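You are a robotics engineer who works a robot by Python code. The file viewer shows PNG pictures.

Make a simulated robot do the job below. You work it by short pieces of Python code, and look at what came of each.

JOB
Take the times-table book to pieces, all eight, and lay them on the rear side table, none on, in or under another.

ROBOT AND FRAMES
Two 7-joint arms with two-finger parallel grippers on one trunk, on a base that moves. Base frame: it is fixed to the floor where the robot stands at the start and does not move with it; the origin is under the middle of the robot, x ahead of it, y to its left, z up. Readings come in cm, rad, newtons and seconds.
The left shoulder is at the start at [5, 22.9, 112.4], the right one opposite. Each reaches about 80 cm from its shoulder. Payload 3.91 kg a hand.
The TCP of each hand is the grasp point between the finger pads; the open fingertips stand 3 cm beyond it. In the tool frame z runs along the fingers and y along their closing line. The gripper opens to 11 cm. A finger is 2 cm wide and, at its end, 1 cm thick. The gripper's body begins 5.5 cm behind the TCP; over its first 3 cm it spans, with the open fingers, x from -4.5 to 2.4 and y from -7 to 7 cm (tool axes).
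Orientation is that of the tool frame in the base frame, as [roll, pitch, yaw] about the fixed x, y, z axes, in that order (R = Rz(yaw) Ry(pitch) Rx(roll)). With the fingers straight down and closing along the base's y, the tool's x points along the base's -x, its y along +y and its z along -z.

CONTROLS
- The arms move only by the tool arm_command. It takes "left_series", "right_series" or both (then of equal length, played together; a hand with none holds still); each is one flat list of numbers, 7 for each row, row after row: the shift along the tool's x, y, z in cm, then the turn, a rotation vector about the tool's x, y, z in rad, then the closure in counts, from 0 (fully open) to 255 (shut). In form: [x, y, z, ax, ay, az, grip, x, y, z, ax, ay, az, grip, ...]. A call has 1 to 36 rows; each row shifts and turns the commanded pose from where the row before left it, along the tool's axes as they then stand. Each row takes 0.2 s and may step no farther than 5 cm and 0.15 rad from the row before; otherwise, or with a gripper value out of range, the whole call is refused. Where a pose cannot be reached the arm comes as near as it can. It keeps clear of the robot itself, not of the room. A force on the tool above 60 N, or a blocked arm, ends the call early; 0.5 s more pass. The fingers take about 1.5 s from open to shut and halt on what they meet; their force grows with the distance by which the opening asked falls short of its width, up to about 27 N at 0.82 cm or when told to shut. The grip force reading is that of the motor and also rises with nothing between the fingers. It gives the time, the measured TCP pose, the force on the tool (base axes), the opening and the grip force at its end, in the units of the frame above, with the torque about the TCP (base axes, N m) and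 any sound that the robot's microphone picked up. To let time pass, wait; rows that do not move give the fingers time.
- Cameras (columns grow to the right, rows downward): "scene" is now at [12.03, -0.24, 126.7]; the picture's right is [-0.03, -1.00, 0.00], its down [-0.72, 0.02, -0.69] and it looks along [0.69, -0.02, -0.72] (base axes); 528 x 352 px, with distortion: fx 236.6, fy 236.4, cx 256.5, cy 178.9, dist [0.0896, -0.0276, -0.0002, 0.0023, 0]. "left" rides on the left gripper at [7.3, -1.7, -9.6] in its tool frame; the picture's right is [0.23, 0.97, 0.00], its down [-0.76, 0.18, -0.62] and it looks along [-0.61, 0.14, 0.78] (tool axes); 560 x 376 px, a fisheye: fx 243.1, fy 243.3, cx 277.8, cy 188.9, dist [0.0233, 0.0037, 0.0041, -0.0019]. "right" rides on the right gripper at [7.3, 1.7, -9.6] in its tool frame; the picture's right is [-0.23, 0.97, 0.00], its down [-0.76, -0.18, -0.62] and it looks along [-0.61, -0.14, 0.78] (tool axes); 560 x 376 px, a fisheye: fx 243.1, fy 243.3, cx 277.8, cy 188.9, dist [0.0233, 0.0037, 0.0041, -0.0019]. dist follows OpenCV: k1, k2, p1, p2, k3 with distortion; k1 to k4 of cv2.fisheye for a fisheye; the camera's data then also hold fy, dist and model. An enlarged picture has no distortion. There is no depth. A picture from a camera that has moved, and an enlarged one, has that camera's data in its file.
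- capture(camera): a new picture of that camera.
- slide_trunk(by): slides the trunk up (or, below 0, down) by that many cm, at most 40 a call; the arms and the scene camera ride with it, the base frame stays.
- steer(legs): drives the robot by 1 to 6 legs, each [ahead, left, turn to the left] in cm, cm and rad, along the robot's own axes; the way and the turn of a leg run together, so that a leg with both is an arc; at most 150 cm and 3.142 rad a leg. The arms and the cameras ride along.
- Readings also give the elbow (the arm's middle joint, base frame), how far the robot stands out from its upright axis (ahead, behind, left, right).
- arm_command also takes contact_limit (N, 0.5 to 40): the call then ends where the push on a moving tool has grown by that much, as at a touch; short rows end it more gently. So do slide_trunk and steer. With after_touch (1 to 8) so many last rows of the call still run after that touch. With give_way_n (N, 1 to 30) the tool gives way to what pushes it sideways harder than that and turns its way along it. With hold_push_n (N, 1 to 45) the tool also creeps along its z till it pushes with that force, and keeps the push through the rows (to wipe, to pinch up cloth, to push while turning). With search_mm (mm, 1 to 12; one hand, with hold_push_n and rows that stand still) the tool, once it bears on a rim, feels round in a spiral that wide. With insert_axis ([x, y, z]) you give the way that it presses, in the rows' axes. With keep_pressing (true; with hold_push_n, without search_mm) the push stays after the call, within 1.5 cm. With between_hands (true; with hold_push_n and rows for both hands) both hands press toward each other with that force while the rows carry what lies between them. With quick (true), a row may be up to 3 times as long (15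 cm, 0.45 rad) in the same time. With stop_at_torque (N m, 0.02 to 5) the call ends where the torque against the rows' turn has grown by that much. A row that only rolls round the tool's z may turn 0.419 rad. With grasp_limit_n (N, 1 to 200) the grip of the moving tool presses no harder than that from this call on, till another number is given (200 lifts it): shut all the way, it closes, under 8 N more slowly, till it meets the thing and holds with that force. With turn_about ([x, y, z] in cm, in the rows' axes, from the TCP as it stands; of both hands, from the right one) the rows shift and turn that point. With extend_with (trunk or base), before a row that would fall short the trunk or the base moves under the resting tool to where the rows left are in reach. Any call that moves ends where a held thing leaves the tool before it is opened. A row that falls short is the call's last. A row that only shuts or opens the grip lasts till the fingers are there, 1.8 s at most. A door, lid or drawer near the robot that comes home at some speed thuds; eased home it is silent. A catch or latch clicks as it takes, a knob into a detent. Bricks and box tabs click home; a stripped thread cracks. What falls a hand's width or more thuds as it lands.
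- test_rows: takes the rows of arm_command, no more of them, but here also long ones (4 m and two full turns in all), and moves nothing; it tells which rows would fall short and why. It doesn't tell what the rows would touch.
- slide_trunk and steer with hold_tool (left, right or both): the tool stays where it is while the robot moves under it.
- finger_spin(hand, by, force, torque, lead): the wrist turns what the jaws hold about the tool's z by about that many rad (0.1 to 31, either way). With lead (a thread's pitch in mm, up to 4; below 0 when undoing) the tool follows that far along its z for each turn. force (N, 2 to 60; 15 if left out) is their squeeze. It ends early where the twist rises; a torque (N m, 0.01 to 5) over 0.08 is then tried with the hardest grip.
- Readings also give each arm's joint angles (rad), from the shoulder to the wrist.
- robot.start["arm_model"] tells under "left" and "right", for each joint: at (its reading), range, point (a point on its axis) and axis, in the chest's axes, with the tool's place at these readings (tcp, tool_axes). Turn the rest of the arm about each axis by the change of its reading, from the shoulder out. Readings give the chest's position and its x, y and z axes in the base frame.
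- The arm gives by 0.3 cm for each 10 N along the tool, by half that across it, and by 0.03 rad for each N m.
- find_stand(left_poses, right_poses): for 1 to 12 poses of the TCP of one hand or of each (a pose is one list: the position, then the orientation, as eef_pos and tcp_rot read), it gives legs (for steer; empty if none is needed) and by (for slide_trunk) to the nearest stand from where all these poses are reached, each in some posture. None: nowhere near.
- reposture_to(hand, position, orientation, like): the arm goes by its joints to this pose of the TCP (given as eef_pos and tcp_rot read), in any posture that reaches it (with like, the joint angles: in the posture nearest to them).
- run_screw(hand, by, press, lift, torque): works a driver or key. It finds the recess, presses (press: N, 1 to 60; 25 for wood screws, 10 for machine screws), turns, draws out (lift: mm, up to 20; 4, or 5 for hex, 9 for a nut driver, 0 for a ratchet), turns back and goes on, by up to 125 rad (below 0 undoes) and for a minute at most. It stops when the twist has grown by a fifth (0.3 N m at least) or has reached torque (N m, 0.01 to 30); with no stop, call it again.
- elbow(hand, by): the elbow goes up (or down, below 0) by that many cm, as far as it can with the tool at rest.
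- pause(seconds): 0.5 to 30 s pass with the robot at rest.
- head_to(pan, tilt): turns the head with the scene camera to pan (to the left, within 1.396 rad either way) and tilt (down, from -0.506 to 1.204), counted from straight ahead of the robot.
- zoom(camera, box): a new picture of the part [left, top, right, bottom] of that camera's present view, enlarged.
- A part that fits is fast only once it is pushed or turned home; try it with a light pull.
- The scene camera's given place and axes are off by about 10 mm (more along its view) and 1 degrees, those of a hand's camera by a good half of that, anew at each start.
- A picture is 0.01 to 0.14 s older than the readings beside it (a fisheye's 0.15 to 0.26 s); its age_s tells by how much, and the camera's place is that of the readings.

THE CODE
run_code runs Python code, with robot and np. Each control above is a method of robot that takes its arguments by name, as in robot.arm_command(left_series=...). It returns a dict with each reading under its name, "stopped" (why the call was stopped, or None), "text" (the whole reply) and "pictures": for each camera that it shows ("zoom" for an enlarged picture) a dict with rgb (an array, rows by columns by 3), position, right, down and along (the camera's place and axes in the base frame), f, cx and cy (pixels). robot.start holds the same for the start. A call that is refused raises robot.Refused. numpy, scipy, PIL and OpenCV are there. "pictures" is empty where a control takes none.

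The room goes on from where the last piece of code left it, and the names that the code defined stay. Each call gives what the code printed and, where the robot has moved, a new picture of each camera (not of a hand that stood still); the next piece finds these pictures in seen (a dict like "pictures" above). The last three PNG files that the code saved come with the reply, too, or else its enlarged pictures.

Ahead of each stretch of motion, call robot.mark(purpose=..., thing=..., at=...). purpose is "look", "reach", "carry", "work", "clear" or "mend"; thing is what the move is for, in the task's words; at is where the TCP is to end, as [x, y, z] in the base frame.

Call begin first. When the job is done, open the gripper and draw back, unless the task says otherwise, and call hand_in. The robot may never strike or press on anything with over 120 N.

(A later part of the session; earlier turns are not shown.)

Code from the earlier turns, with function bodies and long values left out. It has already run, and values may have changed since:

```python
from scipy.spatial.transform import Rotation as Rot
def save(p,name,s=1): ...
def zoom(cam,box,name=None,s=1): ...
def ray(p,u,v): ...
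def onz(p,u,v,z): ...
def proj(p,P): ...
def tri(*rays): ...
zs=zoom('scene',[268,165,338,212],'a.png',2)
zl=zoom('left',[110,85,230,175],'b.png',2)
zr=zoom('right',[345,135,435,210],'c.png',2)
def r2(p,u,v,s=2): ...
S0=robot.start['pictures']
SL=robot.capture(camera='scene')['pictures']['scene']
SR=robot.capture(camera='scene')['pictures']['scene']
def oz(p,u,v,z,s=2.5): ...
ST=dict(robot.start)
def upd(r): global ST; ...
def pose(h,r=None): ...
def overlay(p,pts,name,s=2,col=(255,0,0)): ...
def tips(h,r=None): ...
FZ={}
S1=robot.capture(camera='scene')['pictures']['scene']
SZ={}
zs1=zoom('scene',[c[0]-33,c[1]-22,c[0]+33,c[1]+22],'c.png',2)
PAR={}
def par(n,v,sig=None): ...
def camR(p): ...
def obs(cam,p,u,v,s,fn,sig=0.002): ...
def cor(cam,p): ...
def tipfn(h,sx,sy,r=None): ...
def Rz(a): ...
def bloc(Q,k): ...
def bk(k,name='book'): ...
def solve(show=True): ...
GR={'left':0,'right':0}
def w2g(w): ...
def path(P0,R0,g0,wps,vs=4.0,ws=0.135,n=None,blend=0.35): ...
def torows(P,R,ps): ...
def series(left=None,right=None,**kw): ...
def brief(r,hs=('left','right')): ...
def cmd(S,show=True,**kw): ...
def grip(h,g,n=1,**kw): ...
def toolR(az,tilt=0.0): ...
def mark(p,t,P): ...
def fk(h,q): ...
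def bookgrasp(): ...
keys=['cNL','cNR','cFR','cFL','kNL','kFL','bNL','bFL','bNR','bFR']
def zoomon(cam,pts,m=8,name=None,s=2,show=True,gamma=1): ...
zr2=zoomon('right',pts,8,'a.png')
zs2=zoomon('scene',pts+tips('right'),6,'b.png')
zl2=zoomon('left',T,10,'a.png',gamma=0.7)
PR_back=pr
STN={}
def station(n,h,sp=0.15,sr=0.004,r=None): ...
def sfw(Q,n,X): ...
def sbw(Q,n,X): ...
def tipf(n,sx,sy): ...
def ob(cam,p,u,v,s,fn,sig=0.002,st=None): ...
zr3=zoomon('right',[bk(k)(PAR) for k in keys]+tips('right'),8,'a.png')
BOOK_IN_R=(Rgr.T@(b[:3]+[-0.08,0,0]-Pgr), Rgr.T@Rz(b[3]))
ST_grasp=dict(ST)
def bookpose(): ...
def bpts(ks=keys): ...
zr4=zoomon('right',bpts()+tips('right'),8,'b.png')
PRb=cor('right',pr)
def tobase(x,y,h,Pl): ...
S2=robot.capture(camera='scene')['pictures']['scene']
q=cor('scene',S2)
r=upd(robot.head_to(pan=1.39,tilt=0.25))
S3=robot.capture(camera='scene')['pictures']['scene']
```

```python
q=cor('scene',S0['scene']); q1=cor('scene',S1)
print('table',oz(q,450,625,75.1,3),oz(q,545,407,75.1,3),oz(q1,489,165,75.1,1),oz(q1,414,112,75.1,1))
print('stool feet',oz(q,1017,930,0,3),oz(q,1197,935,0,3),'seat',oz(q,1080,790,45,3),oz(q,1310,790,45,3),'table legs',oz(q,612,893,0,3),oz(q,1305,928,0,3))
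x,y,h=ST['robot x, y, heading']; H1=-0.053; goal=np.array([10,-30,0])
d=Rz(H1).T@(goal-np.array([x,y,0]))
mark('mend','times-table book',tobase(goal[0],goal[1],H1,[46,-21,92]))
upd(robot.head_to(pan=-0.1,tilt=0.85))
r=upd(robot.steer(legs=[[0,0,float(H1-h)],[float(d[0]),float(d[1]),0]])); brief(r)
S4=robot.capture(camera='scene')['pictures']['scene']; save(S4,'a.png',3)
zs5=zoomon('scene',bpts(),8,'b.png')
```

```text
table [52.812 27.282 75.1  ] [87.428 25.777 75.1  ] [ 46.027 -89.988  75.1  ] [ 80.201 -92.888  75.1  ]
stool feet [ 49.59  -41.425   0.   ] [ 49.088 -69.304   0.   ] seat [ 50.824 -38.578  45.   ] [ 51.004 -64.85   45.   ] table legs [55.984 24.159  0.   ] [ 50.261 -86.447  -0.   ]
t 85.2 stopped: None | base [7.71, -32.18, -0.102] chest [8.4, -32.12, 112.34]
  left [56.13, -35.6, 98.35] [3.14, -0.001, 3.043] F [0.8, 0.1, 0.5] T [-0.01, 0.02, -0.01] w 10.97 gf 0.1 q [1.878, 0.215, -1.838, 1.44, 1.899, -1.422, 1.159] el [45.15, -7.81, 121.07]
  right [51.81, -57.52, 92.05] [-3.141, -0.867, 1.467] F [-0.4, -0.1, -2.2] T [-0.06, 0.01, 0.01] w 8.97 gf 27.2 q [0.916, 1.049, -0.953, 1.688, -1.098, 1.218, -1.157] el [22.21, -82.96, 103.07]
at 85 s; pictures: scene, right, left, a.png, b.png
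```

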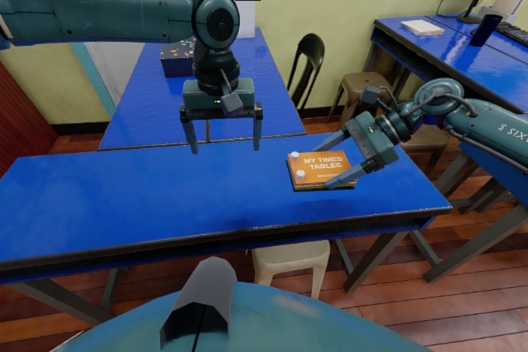

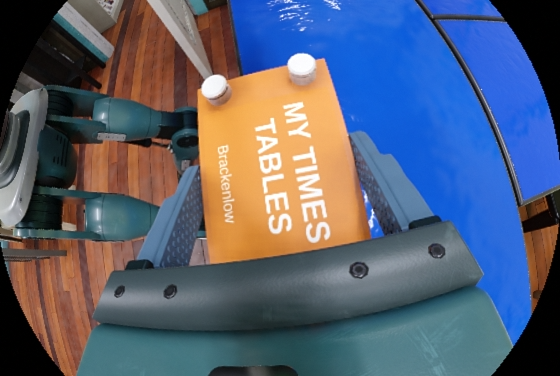

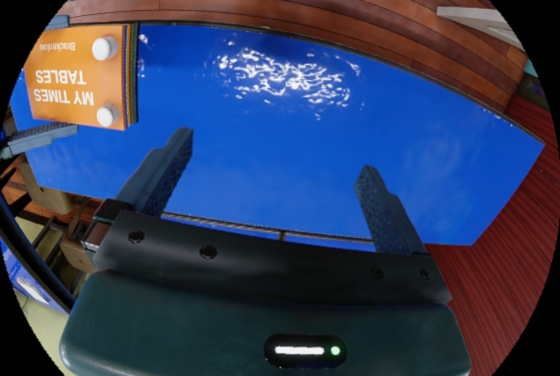

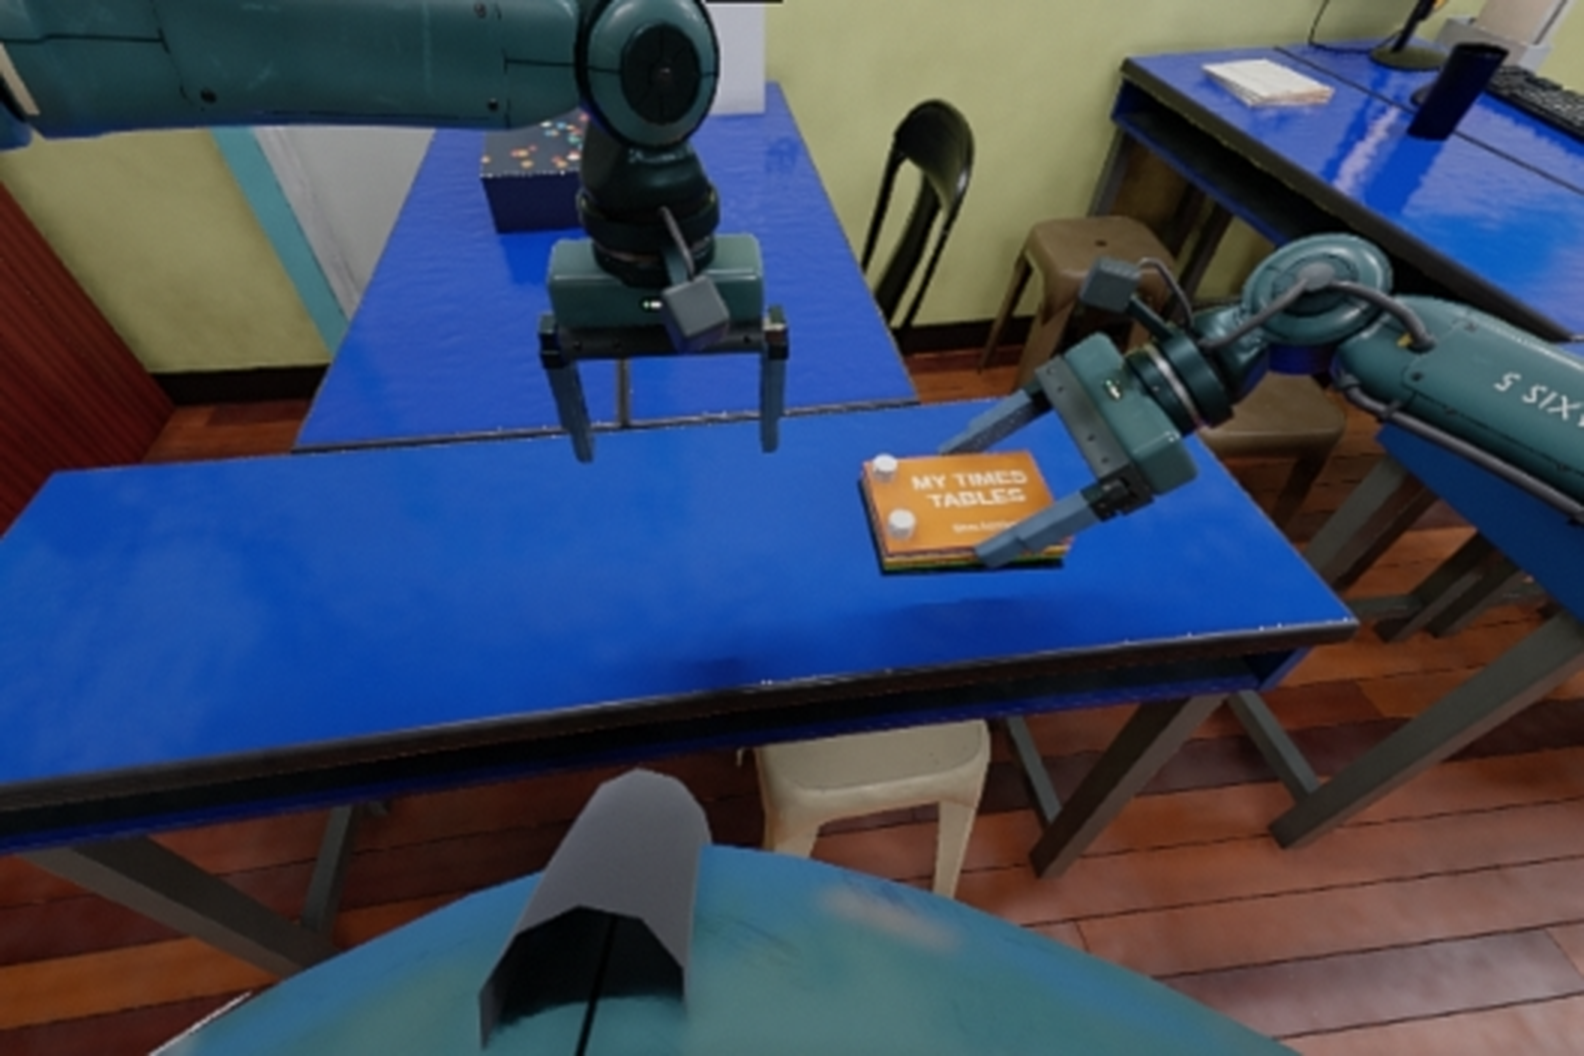

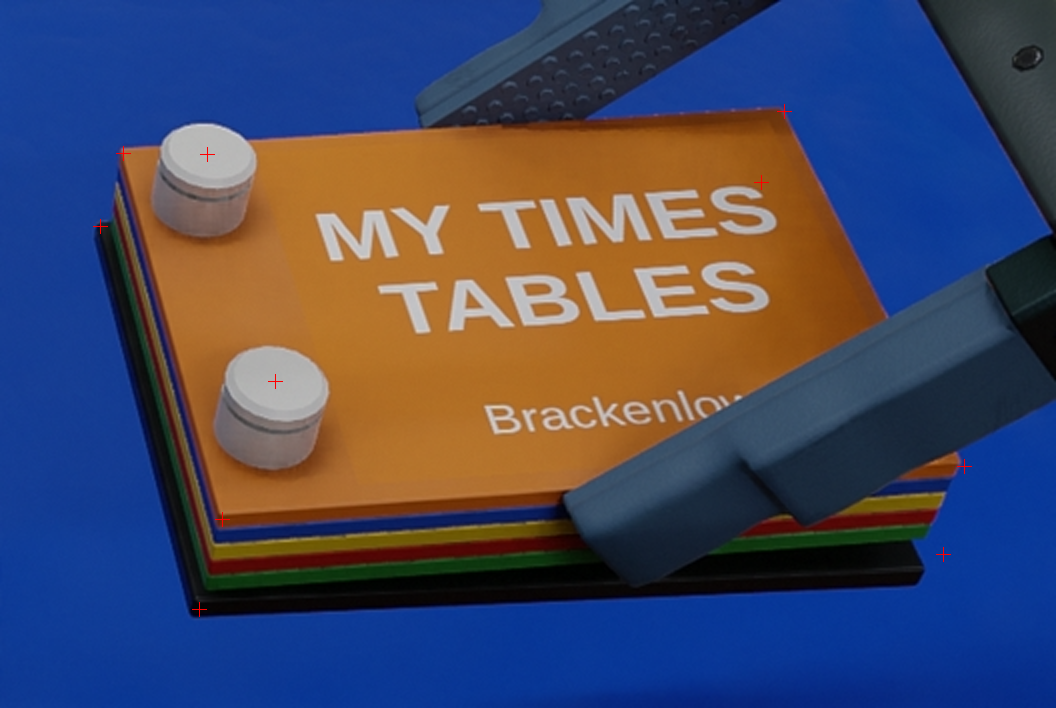

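```python
q=cor('scene',S4); ZT=75.13
cs=[oz(q,u,v,ZT,3) for u,v in[(1356,620),(0,784),(52,472),(1040,397)]]; print(cs)
e=cs[1]-cs[0]; YT=float(np.arctan2(-e[0],e[1])); print('yaw',YT)
OT=cs[0]+Rz(YT)@np.array([0,59,0]); print(OT)
def tb(u,v,z=0): return OT+Rz(YT)@np.array([u,v,z])
def tbinv(P): return Rz(YT).T@(np.array(P)-OT)
print([tbinv(c) for c in cs])
RV=toolR(np.pi/2+YT)
U0,V0=9.5,-5
Rr=Rz(YT)@BOOK_IN_R[1].T; Pr=tb(U0,V0)-Rr@BOOK_IN_R[0]; print(Pr)
for h,pl in(('right',[(U0,V0),(U0,-21),(U0,-37)]),('left',[(U0+2.8,0.15),(19.5,9),(19.5,15),(U0,V0),(U0,11),(U0,26.5),(U0,42)])):
    for u,v in pl:
        P,R=pose(h); print(h,u,v,robot.test_rows(**{h+'_series':torows(P,R,[(tb(u,v,3.1),RV,GR[h])])})['text'])
Pl=tb(U0-2.78,0.15,3.75+3.5+3)
S=series(right=[(Pr+[0,-2,4.5],Rr,255,3),(Pr+[0,0,1.2],Rr,255,2)],left=[(Pl+[0,0.5,3],RV,w2g(4)),(Pl,RV,w2g(3.6),2)])
print(len(S['left_series'])//7,robot.test_rows(**S)['text'])
```

```text
[array([ 46.453, -90.737,  75.13 ]), array([52.185, 14.536, 75.13 ]), array([87.531, 25.701, 75.13 ]), array([ 81.302, -79.101,  75.13 ])]
yaw -0.05440058901192556
[ 49.661 -31.825  75.13 ]
[array([  0., -59.,   0.]), array([ 0.  , 46.43,  0.  ]), array([34.686, 59.5  ,  0.   ]), array([ 34.165, -45.485,   0.   ])]
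[ 58.827 -39.935  78.556]
right 9.5 -5 right hand would fall short: row 1 (row 1: the arm would meet the other arm; short by 7.0 cm and 0.227 rad; the last pose is in reach with the trunk moved by 10.0 cm; with extend_with the robot looks for a place from which the rows are in reach)
right 9.5 -21 every row is in reach
right 9.5 -37 every row is in reach
left 12.3 0.15 every row is in reach
left 19.5 9 every row is in reach
left 19.5 15 every row is in reach
left 9.5 -5 every row is in reach
left 9.5 11 every row is in reach
left 9.5 26.5 every row is in reach
left 9.5 42 every row is in reach
14 every row is in reach
at 85 s; pictures: scene
```

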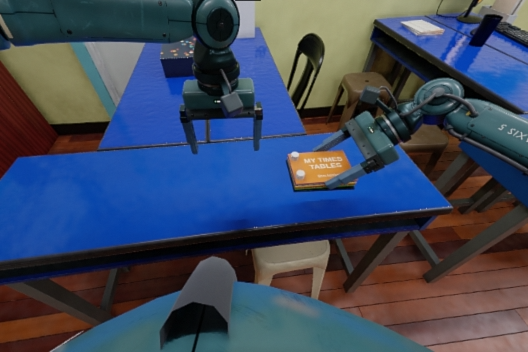

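```python
mark('carry','times-table book',Pr)
r=cmd(S)
if r['stopped'] is None:
    r=cmd(series(right=[(Pr+[0,0,-0.25],Rr,255,0.25)]),contact_limit=4)
print(pose('right')[0]-Pr)
zs6=zoomon('scene',bpts()+tips('left'),6,'a.png'); zl6=zoomon('left',bpts(['cNL','cFL','kNL','kFL','tNL','tFL'])+tips('left'),10,'b.png'); zr6=zoomon('right',bpts(['cNL','cFL','kNL','kFL'])+tips('right'),10,'c.png')
```

```text
t 88.9 stopped: None | base [8.36, -31.79, -0.102] chest [8.25, -32.11, 112.35]
  left [56.48, -32.23, 85.36] [3.139, 0.003, 1.515] F [0.5, -0.7, -0.4] T [0.01, -0.01, -0.01] w 3.56 gf 0.0 q [1.616, 0.307, -1.89, 1.506, 1.634, -1.265, -0.344] el [45.99, -5.35, 113.16]
  right [58.79, -39.89, 79.79] [-3.134, -0.877, 1.513] F [0.1, -0.4, -1.7] T [-0.09, 0.01, 0.01] w 8.97 gf 27.1 q [0.908, 0.469, -1.136, 1.274, -1.356, 1.026, -1.182] el [32.55, -69.84, 95.4]
  * left joints allow a turn about the tool's z of: [2.618, -3.316]
  * right joints allow a turn about the tool's z of: [5.061, -1.745]
t 91.0 stopped: stopped in row 7 (right hand): the force on the tool changed by as much as was asked; the commanded pose now lies on the row's line, as far along as the tool got | base [8.36, -31.79, -0.102] chest [8.24, -32.11, 112.34]
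  right [59.0, -39.8, 78.61] [-3.138, -0.875, 1.51] F [0.7, 0.6, -0.1] T [-0.05, 0.07, 0.0] w 8.97 gf 27.1 q [0.894, 0.456, -1.14, 1.244, -1.358, 1.014, -1.206] el [32.47, -69.66, 95.1]
  * right joints allow a turn about the tool's z of: [5.061, -1.745]
  * stopped in row 7 (right hand): the force on the tool changed by as much as was asked; the commanded pose now lies on the row's line, as far along as the tool got
[0.173 0.135 0.054]
at 91 s; pictures: scene, right, left, a.png, b.png, c.png
```

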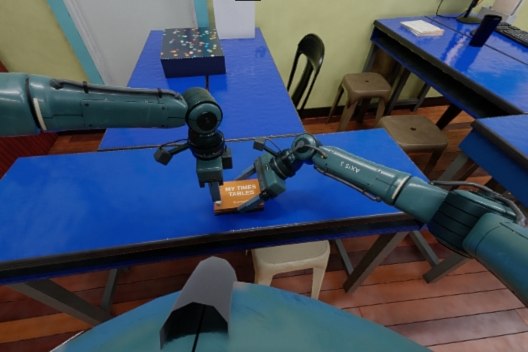

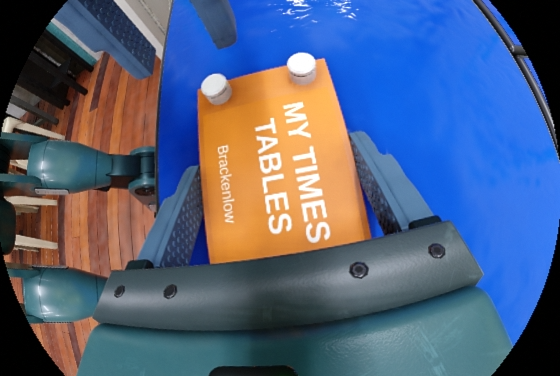

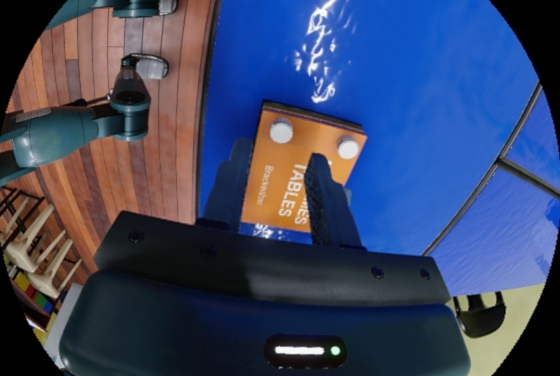

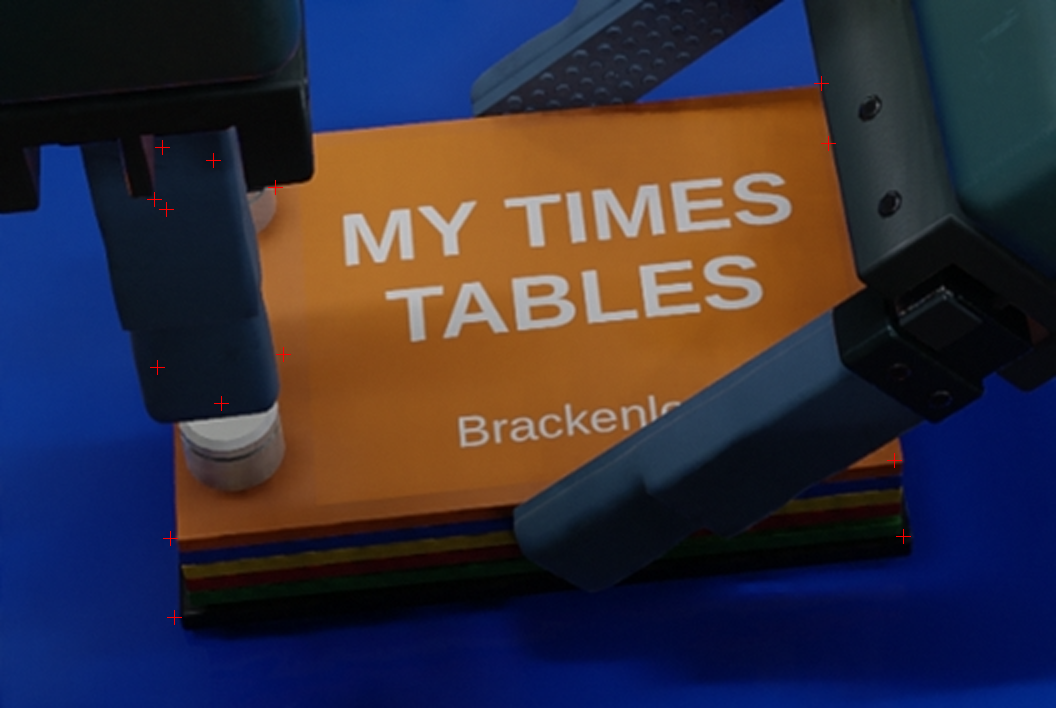

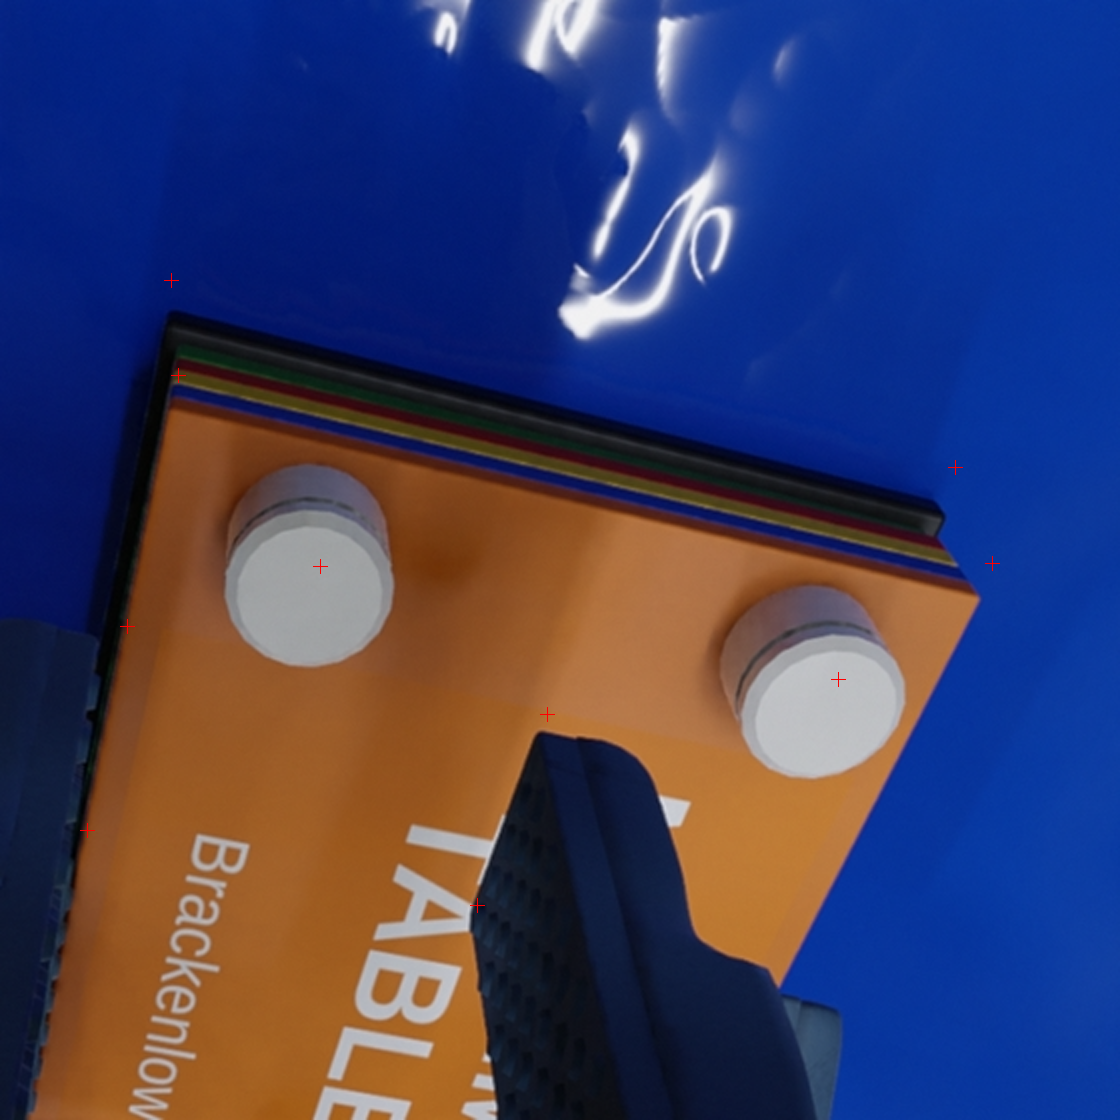

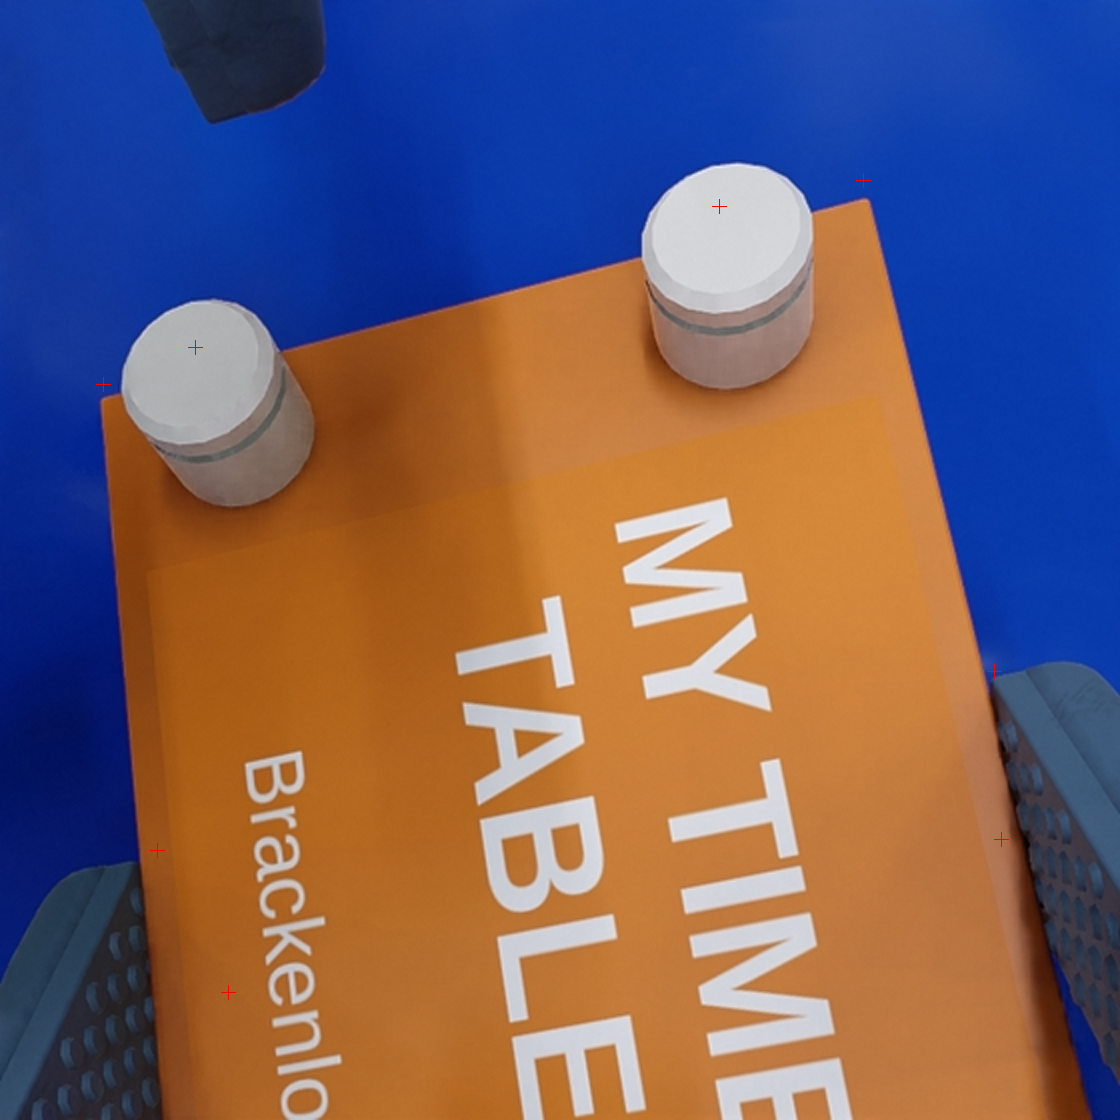

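```python
def camintool(h,p,r=None):
    P,R=pose(h,r); return R.T@(np.array(p['position'])-P), Rot.from_matrix(R.T@camR(p)).as_rotvec()
np.set_printoptions(precision=4)
print(camintool('right',zr,robot.start)); print(camintool('right',zr3,ST_grasp)); print(camintool('right',zr6))
print(camintool('left',zl,robot.start)); print(camintool('left',zl6))
for z in (zr3,zr4,zr6): print({k:z[k] for k in('f','cx','cy')},[k for k in z])
for z,u,v in((zr3,818,441),(zr4,811,433),(zr6,993,680)):
    o,d=r2(z,u,v); print(camR(z).T@d)
r=robot.capture(camera='left'); print(r['text']); brief(ST)
```

```text
(array([ 7.2606,  1.7901, -9.5238]), array([-0.4824, -0.6039,  1.7223]))
(array([ 7.3871,  1.6856, -9.4269]), array([-0.4769, -0.6023,  1.7227]))
(array([ 7.151 ,  1.6937, -9.509 ]), array([-0.4759, -0.6037,  1.7244]))
(array([ 7.3427, -1.7039, -9.429 ]), array([-0.568 , -0.4507,  1.2885]))
(array([ 7.2178, -1.852 , -9.4293]), array([-0.5696, -0.4496,  1.2886]))
{'f': 506.2, 'cx': 254.7, 'cy': 341.2} ['position', 'right', 'down', 'along', 'f', 'cx', 'cy', 'age_s', 'rgb']
{'f': 503.1, 'cx': 252.1, 'cy': 336.8} ['position', 'right', 'down', 'along', 'f', 'cx', 'cy', 'age_s', 'rgb']
{'f': 669.7, 'cx': 291.5, 'cy': 498.6} ['position', 'right', 'down', 'along', 'f', 'cx', 'cy', 'age_s', 'rgb']
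[ 0.2838 -0.2229  0.9326]
[ 0.2839 -0.2234  0.9325]
[ 0.2852 -0.2212  0.9326]
taken
t 91.0 stopped: stopped in row 7 (right hand): the force on the tool changed by as much as was asked; the commanded pose now lies on the row's line, as far along as the tool got | base [8.36, -31.79, -0.102] chest [8.24, -32.11, 112.34]
  left [56.47, -32.23, 85.36] [3.139, 0.002, 1.515] F [0.7, -0.1, 0.0] T [-0.01, 0.01, 0.02] w 3.56 gf 0.3 q [1.616, 0.307, -1.89, 1.506, 1.634, -1.265, -0.344] el [45.87, -5.35, 113.12]
  right [59.0, -39.8, 78.61] [-3.138, -0.875, 1.51] F [0.7, 0.6, -0.1] T [-0.05, 0.07, 0.0] w 8.97 gf 27.1 q [0.894, 0.456, -1.14, 1.244, -1.358, 1.014, -1.206] el [32.47, -69.66, 95.1]
  * right joints allow a turn about the tool's z of: [5.061, -1.745]
  * stopped in row 7 (right hand): the force on the tool changed by as much as was asked; the commanded pose now lies on the row's line, as far along as the tool got
at 91 s; pictures: none, as the robot has not moved
```

```python
np.set_printoptions(precision=3)
NOM={h:(lambda t:(t[0],Rot.from_rotvec(t[1]).as_matrix()))(camintool(h,S0[h],robot.start)) for h in('left','right')}
def fix(h,p,PR=None):
    if h=='scene': return p
    P,R=PR[:2] if PR is not None else pose(h); q=dict(p); q['position']=P+R@NOM[h][0]; q['right'],q['down'],q['along']=(R@NOM[h][1]).T; return q
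_zoom=zoom
def zoom(cam,box,name=None,s=1): return fix(cam,_zoom(cam,box,name,s))
station('L2','left',sp=0.01,sr=0.002); station('R2','right')
for n in('S0','S1','S2','S6'):
    STN[n]=(np.array(zs6['position'] if n=='S6' else zs['position']),np.eye(3),0); par(n,np.zeros(6),[.1]*3+[.001]*3)
par('book2',[*bookpose()[0],YT]); par('coff2',[0,0],[.1,.1])
def bk2(k):
    def f(Q):
        l=bloc(Q,k)
        if k[0]=='c': l=l+np.r_[Q['coff2']-Q['coff'],0]
        return Q['book2'][:3]+Rz(Q['book2'][3])@l
    return f
OBS=[]
for h,i,sx,u,v in[('right',0,1,340,261),('right',0,-1,487,521),('right',2,1,387,246),('right',2,-1,385,549),('left',0,1,506,209),('left',0,-1,504,505),('left',2,1,452,195),('left',2,-1,317,444)]:
    n=h[0].upper()+'0'; ob(h,FZ[h,i],u,v,1.5,tipf(n,sx,i-1),0.0015,n)
for h,i,sx,u,v in[('right',0,1,377,381),('right',0,-1,256,286),('right',2,1,1155-792,379),('left',0,1,367,368),('left',2,1,1143-792,360),('left',2,-1,1143-792,260)]:
    ob('scene',SZ[h,i],u,v,1.5,tipf(h[0].upper()+'0',sx,i-1),0.001,'S1')
for k,u,v in[('cNL',183,499),('cNR',869,518),('cFR',792,174),('cFL',166,157),('tNL',164,589),('tNR',856,609),('bFL',149,224),('kNL',241,379),('kFL',227,168)]: ob('scene',zs,u,v,2,bk(k),0.0008,'S0')
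for k,u,v in[('cNL',198,634),('cNR',897,502),('cFR',765,174),('cFL',123,279),('tNR',903,601),('bNR',904,586),('bFL',121,350),('kNL',238,495),('kFL',187,277)]: ob('scene',zs1,u,v,2,bk(k),0.0008,'S1')
for k,u,v in[('cNL',903,512),('cNR',183,314),('cFR',255,752),('cFL',867,897),('bNR',237,273),('tNR',247,267),('tNL',944,462),('bFL',897,858)]: ob('left',zl,u,v,2,bk(k),0.0015,'L0')
for k,u,v in[('cNL',883,369),('cNR',166,477),('cFR',147,848),('tNR',121,405),('tNL',826,297),('bNL',836,306),('bFR',112,796)]: ob('right',zr,u,v,2,bk(k),0.0015,'R0')
for k,u,v in[('cNL',111,192),('cNR',189,1020),('cFR',880,910),('cFL',691,49),('kNL',189,173),('kFL',582,76),('tNR',235,1026),('tFR',875,927)]: ob('right',fix('right',zr2,STN['R1']),u,v,2,bk(k),0.002,'R1')
ob('scene',zs2,481,73,2,tipf('R1',1,1),0.001,'S2'); ob('scene',zs2,539,116,2,tipf('R1',-1,1),0.001,'S2')
for k,u,v in[('cNL',268,563),('cNR',847,456),('cFR',737,181),('cFL',205,266)]: ob('scene',zs2,u,v,2,bk(k),0.001,'S2')
ob('left',fix('left',zl2,STN['L0']),544,214,2,tipf('R1',1,-1),0.0015,'L0')
zl6=fix('left',zl6); zr6=fix('right',zr6)
for k,u,v in[('cNL',170,408),('cFL',981,598),('kNL',309,597),('kFL',823,713),('tNL',170,310),('tFL',938,498)]: ob('left',zl6,u,v,2,bk2(k),0.002,'L2')
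ob('left',zl6,539,731,2,tipf('L2',1,1),0.0015,'L2'); ob('left',zl6,470,922,2,tipf('L2',-1,1),0.002,'L2')
for k,u,v in[('cNL',101,399),('cFL',868,198),('kNL',197,366),('kFL',728,228)]: ob('right',zr6,u,v,2,bk2(k),0.002,'R2')
ob('right',zr6,993,678,2,tipf('R2',1,1),0.0015,'R2'); ob('right',zr6,209,124,2,tipf('L2',-1,1),0.003,'R2')
for k,u,v in[('cNL',177,539),('cNR',903,462),('tNL',184,631),('tNR',911,553)]: ob('scene',zs6,u,v,2,bk2(k),0.001,'S6')
solve()
zl7=zoomon('left',[bk2(k)(PAR) for k in keys]+tips('left'),8,'a.png',gamma=0.8)
print([(k,np.round((proj(cor('left',zl7),bk2(k)(PAR))+.5)*2-.5)) for k in keys[:4]])
print(bk2('kNL')(PAR),bk2('kFL')(PAR))
```

```text
scene [ 0.482  0.309 -0.516  0.021  0.001 -0.004] +- [0.193 0.202 0.211 0.003 0.003 0.002]
left [-0.124  0.115 -0.836  0.006  0.001 -0.001] +- [0.063 0.073 0.079 0.004 0.004 0.002]
right [-0.132 -0.223 -0.059  0.012  0.012  0.006] +- [0.064 0.065 0.07  0.004 0.004 0.002]
tip [0.985 0.091 2.979] +- [0.009 0.02  0.047]
dim [12.458  8.97   2.398 12.84   9.391  0.353  1.064  2.787  3.758] +- [0.044 0.038 0.044 0.048 0.045 0.054 0.026 0.018 0.047]
book [ 57.919 -14.74   74.917  -0.056] +- [0.03  0.047 0.071 0.003]
coff [-0.02  -0.005] +- [0.021 0.019]
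L0 [-0.01   0.143 -0.087  0.001  0.001 -0.   ] +- [0.09  0.082 0.096 0.003 0.003 0.003]
R0 [ 0.076  0.105 -0.094  0.003  0.001  0.   ] +- [0.111 0.112 0.111 0.003 0.003 0.003]
R1 [-0.    -0.001  0.001  0.001 -0.001  0.002] +- [0.01  0.01  0.01  0.004 0.003 0.003]
L2 [-0.     0.001  0.     0.     0.     0.   ] +- [0.01  0.01  0.01  0.002 0.002 0.002]
R2 [-0.031 -0.061 -0.036 -0.     0.    -0.001] +- [0.043 0.074 0.073 0.004 0.004 0.004]
S0 [ 0.024 -0.007 -0.017 -0.    -0.     0.   ] +- [0.083 0.077 0.085 0.001 0.001 0.001]
S1 [-0.032  0.035 -0.011  0.     0.     0.   ] +- [0.08  0.072 0.082 0.001 0.001 0.001]
S2 [-0.01   0.006  0.012  0.    -0.    -0.   ] +- [0.085 0.074 0.086 0.001 0.001 0.001]
S6 [ 0.016 -0.033  0.013 -0.    -0.    -0.   ] +- [0.083 0.079 0.09  0.001 0.001 0.001]
book2 [ 59.122 -37.497  75.073  -0.063] +- [0.037 0.041 0.076 0.004]
coff2 [-0.02   0.008] +- [0.025 0.03 ]
res [0.3 0.3 0.2 0.1 0.9 0.5 0.1 0.8 0.5 0.6 0.5 0.5 0.4 0.1 0.1 0.4 0.5 0.4
 0.4 0.6 0.7 0.8 0.6 0.8 1.  0.6 0.1 0.4 0.4 0.3 0.3 0.3 0.5 0.2 0.4 0.4
 0.6 0.2 0.2 0.6 0.4 0.6 0.2 0.1 0.1 0.2 0.5 0.4 0.5 1.5 0.4 0.6 0.1 2.1
 0.4 2.2 1.5 1.  0.3 0.6 1.3 1.2 0.2 0.7 0.5 0.4 0.9 0.8 0.3 1.1 0.4 0.7
 0.4 0.5 0.6 0.1 0.4 0.3 0.2 0.7]
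[('cNL', array([244., 189.])), ('cNR', array([ 86., 961.])), ('cFR', array([ 632., 1051.])), ('cFL', array([990., 365.]))]
[ 56.664 -32.168  78.831] [ 62.228 -32.517  78.831]
at 91 s; pictures: a.png
```

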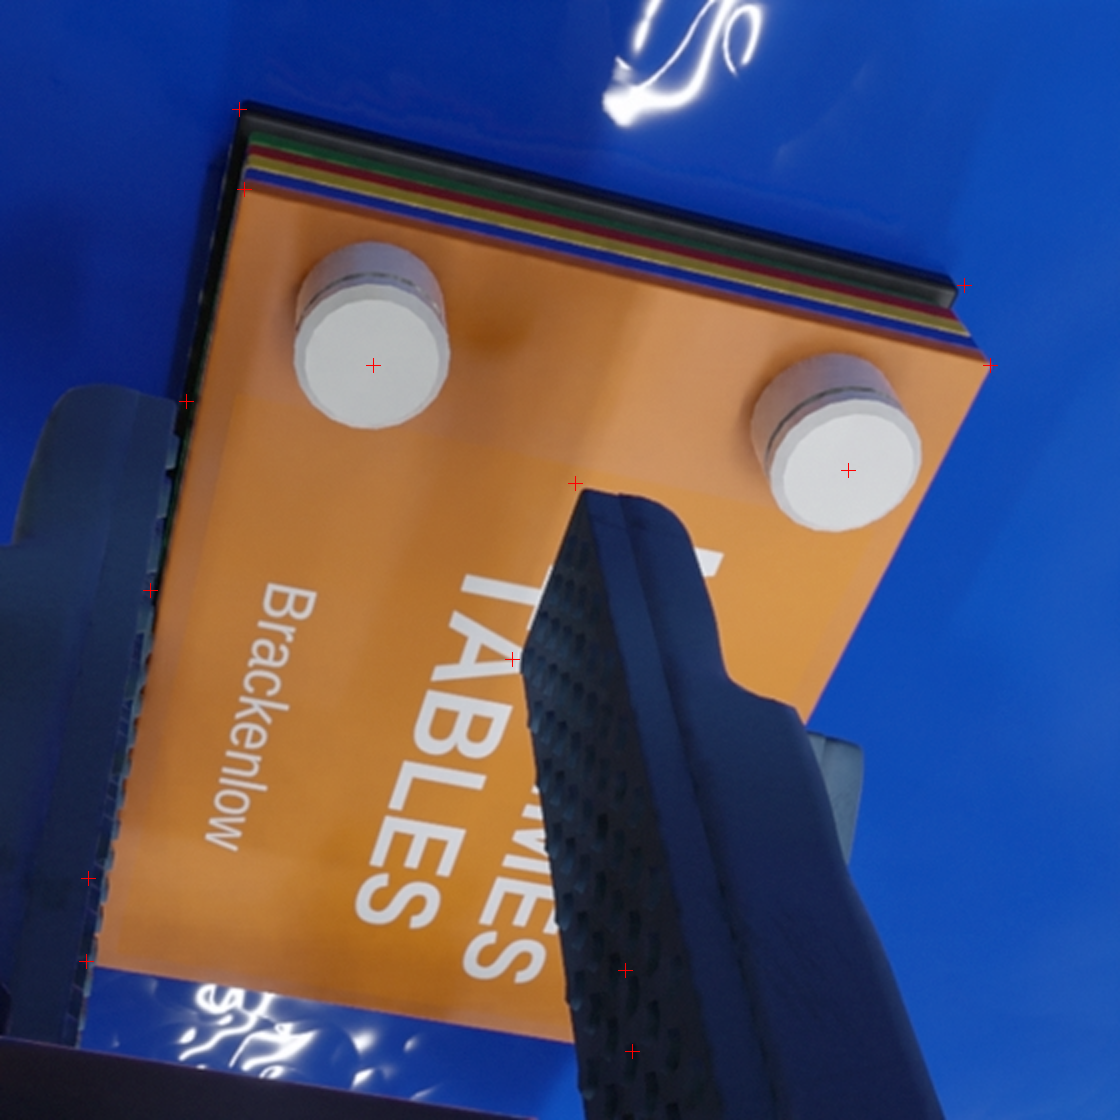

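```python
K1=bk2('kNL')(PAR); K2=bk2('kFL')(PAR); ZT=75.05; OT[2]=ZT
Pk=K1+[0,0,-1.1+3]
mark('reach','near cap of the book',Pk)
r=cmd(series(left=[(Pk+[0,0,2],RV,w2g(3.2),1.5),(Pk,RV,w2g(3.0),1.0)]),contact_limit=6)
if r['stopped'] is None: r=grip('left',255)
zl8=zoomon('left',[bk2(k)(PAR) for k in('cNL','cFL','tNL','tFL')]+tips('left'),14,'a.png',gamma=0.8,show=False)
zr8=zoomon('right',[bk2(k)(PAR) for k in('cNL','cFL')]+tips('left'),20,'b.png',gamma=0.8,show=False)
```

```text
t 93.1 stopped: None | base [8.36, -31.79, -0.102] chest [8.25, -32.11, 112.35]
  left [56.61, -32.23, 80.67] [3.139, 0.002, 1.515] F [-0.4, 0.5, 0.7] T [-0.01, -0.03, 0.0] w 2.92 gf 0.0 q [1.527, 0.283, -1.918, 1.443, 1.573, -1.206, -0.358] el [46.01, -6.19, 110.55]
  * left joints allow a turn about the tool's z of: [2.618, -3.316]
t 93.9 stopped: None | base [8.36, -31.79, -0.102] chest [8.24, -32.11, 112.35]
  left [56.57, -32.23, 80.67] [3.14, 0.002, 1.515] F [-1.2, 0.5, -0.6] T [-0.02, 0.05, 0.02] w 1.61 gf 27.1 q [1.527, 0.283, -1.918, 1.443, 1.573, -1.206, -0.36] el [46.01, -6.19, 110.55]
  * left_mean force: [-0.94, 0.3, -0.24]
  * right_mean force: [0.62, 0.25, 0.23]
  * left joints allow a turn about the tool's z of: [2.618, -3.316]
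at 94 s; pictures: scene, left, a.png, b.png
```

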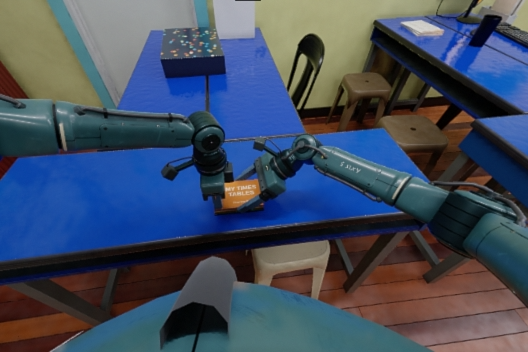

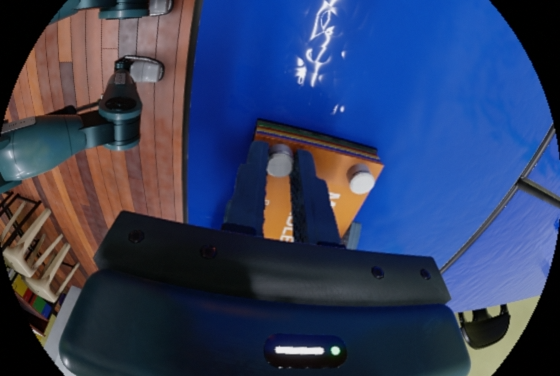

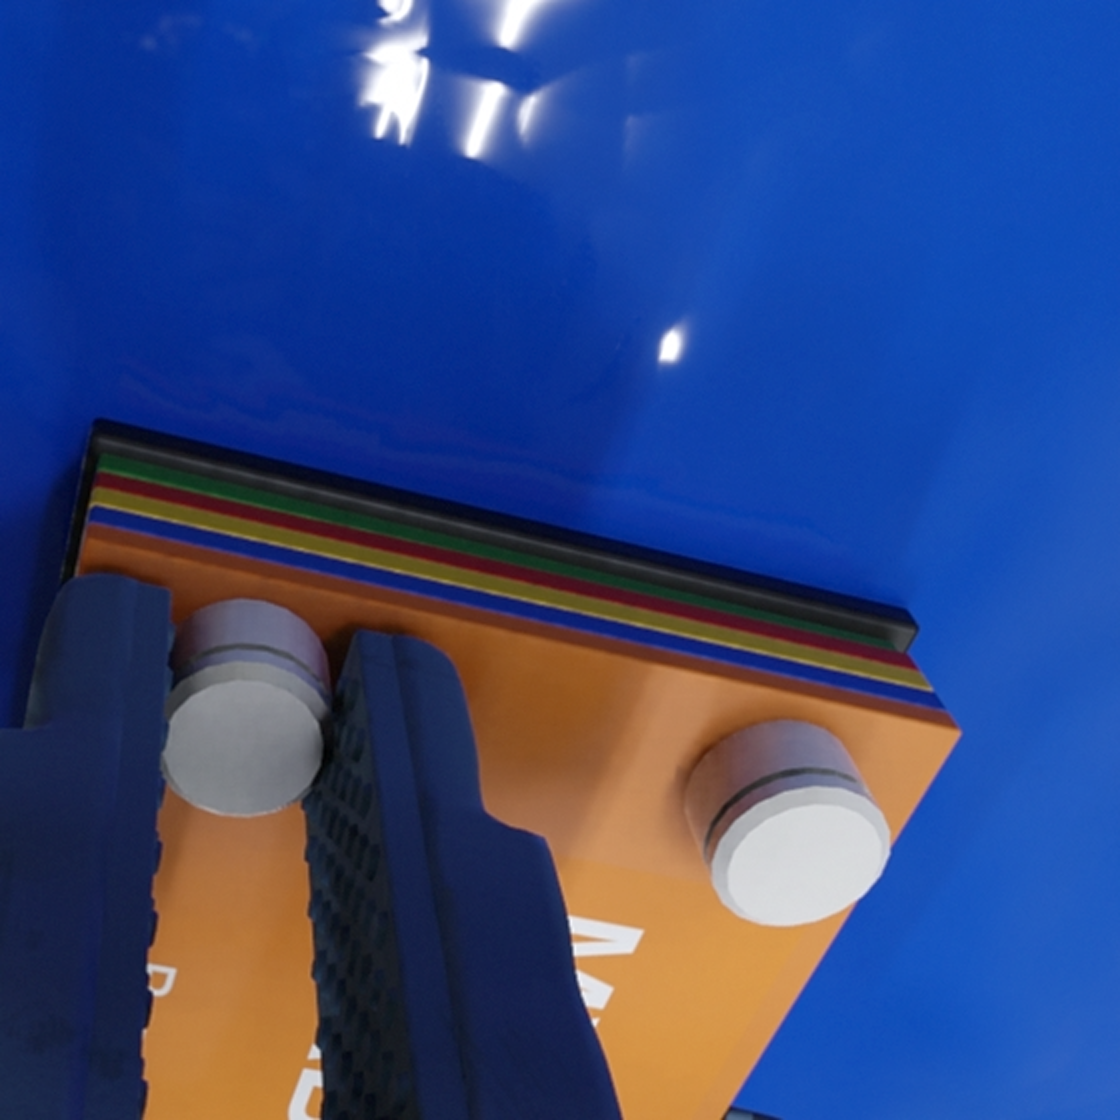

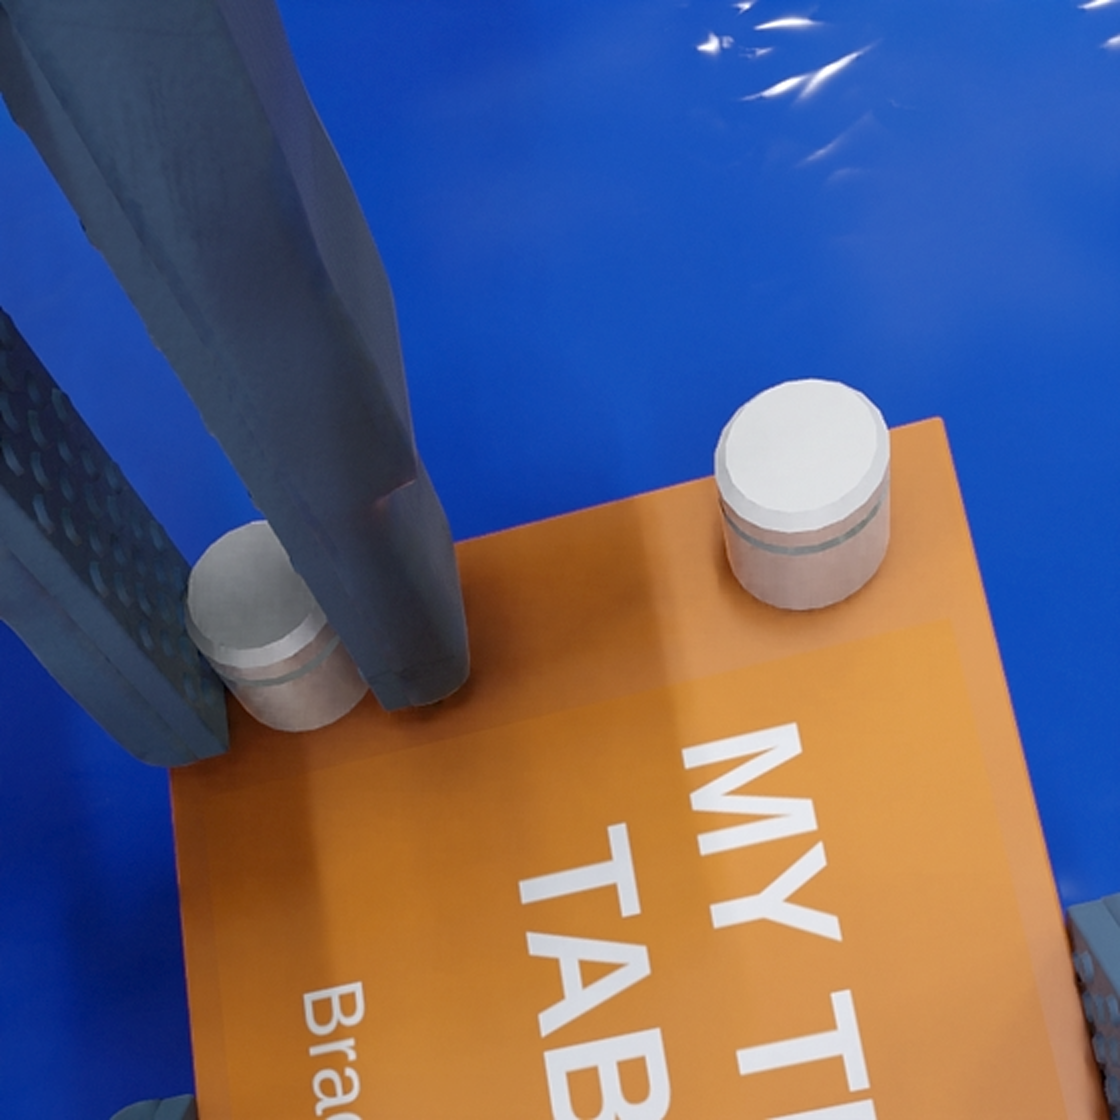

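```python
Pk1,Rk1=pose('left'); ST_k1=dict(ST)
mark('work','near cap of the book',Pk1+[0,0,1.5])
r=cmd({'left_series':[0,0,-0.15,0,0,0,255]*10},contact_limit=12); brief(r,['right'])
def lookcap():
    global zl8,zr8
    zl8=zoomon('left',[bk2(k)(PAR) for k in('cNL','cFL','tNL','tFL')]+tips('left'),14,'a.png',s=1.5,gamma=0.8,show=False)
    zr8=zoomon('right',[bk2(k)(PAR) for k in('cNL','cFL')]+tips('left'),20,'b.png',s=1.5,gamma=0.8,show=False)
lookcap()
```

```text
t 96.2 stopped: None | base [8.36, -31.79, -0.102] chest [8.24, -32.12, 112.35]
  left [56.55, -32.21, 82.11] [3.139, 0.002, 1.515] F [0.6, 0.6, 0.0] T [0.0, -0.02, 0.02] w 1.61 gf 27.2 q [1.55, 0.293, -1.902, 1.468, 1.583, -1.23, -0.353] el [46.15, -5.47, 111.13]
  * left joints allow a turn about the tool's z of: [2.618, -3.316]
  * heard: pop
t 96.2 stopped: None | base [8.36, -31.79, -0.102] chest [8.24, -32.12, 112.35]
  right [58.89, -39.93, 78.6] [-3.138, -0.873, 1.509] F [0.5, 0.2, -0.2] T [-0.01, 0.05, 0.01] w 8.97 gf 26.8 q [0.892, 0.459, -1.14, 1.25, -1.36, 1.012, -1.204] el [32.47, -69.66, 95.1]
  * left joints allow a turn about the tool's z of: [2.618, -3.316]
  * heard: pop
at 96 s; pictures: scene, left, a.png, b.png
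```

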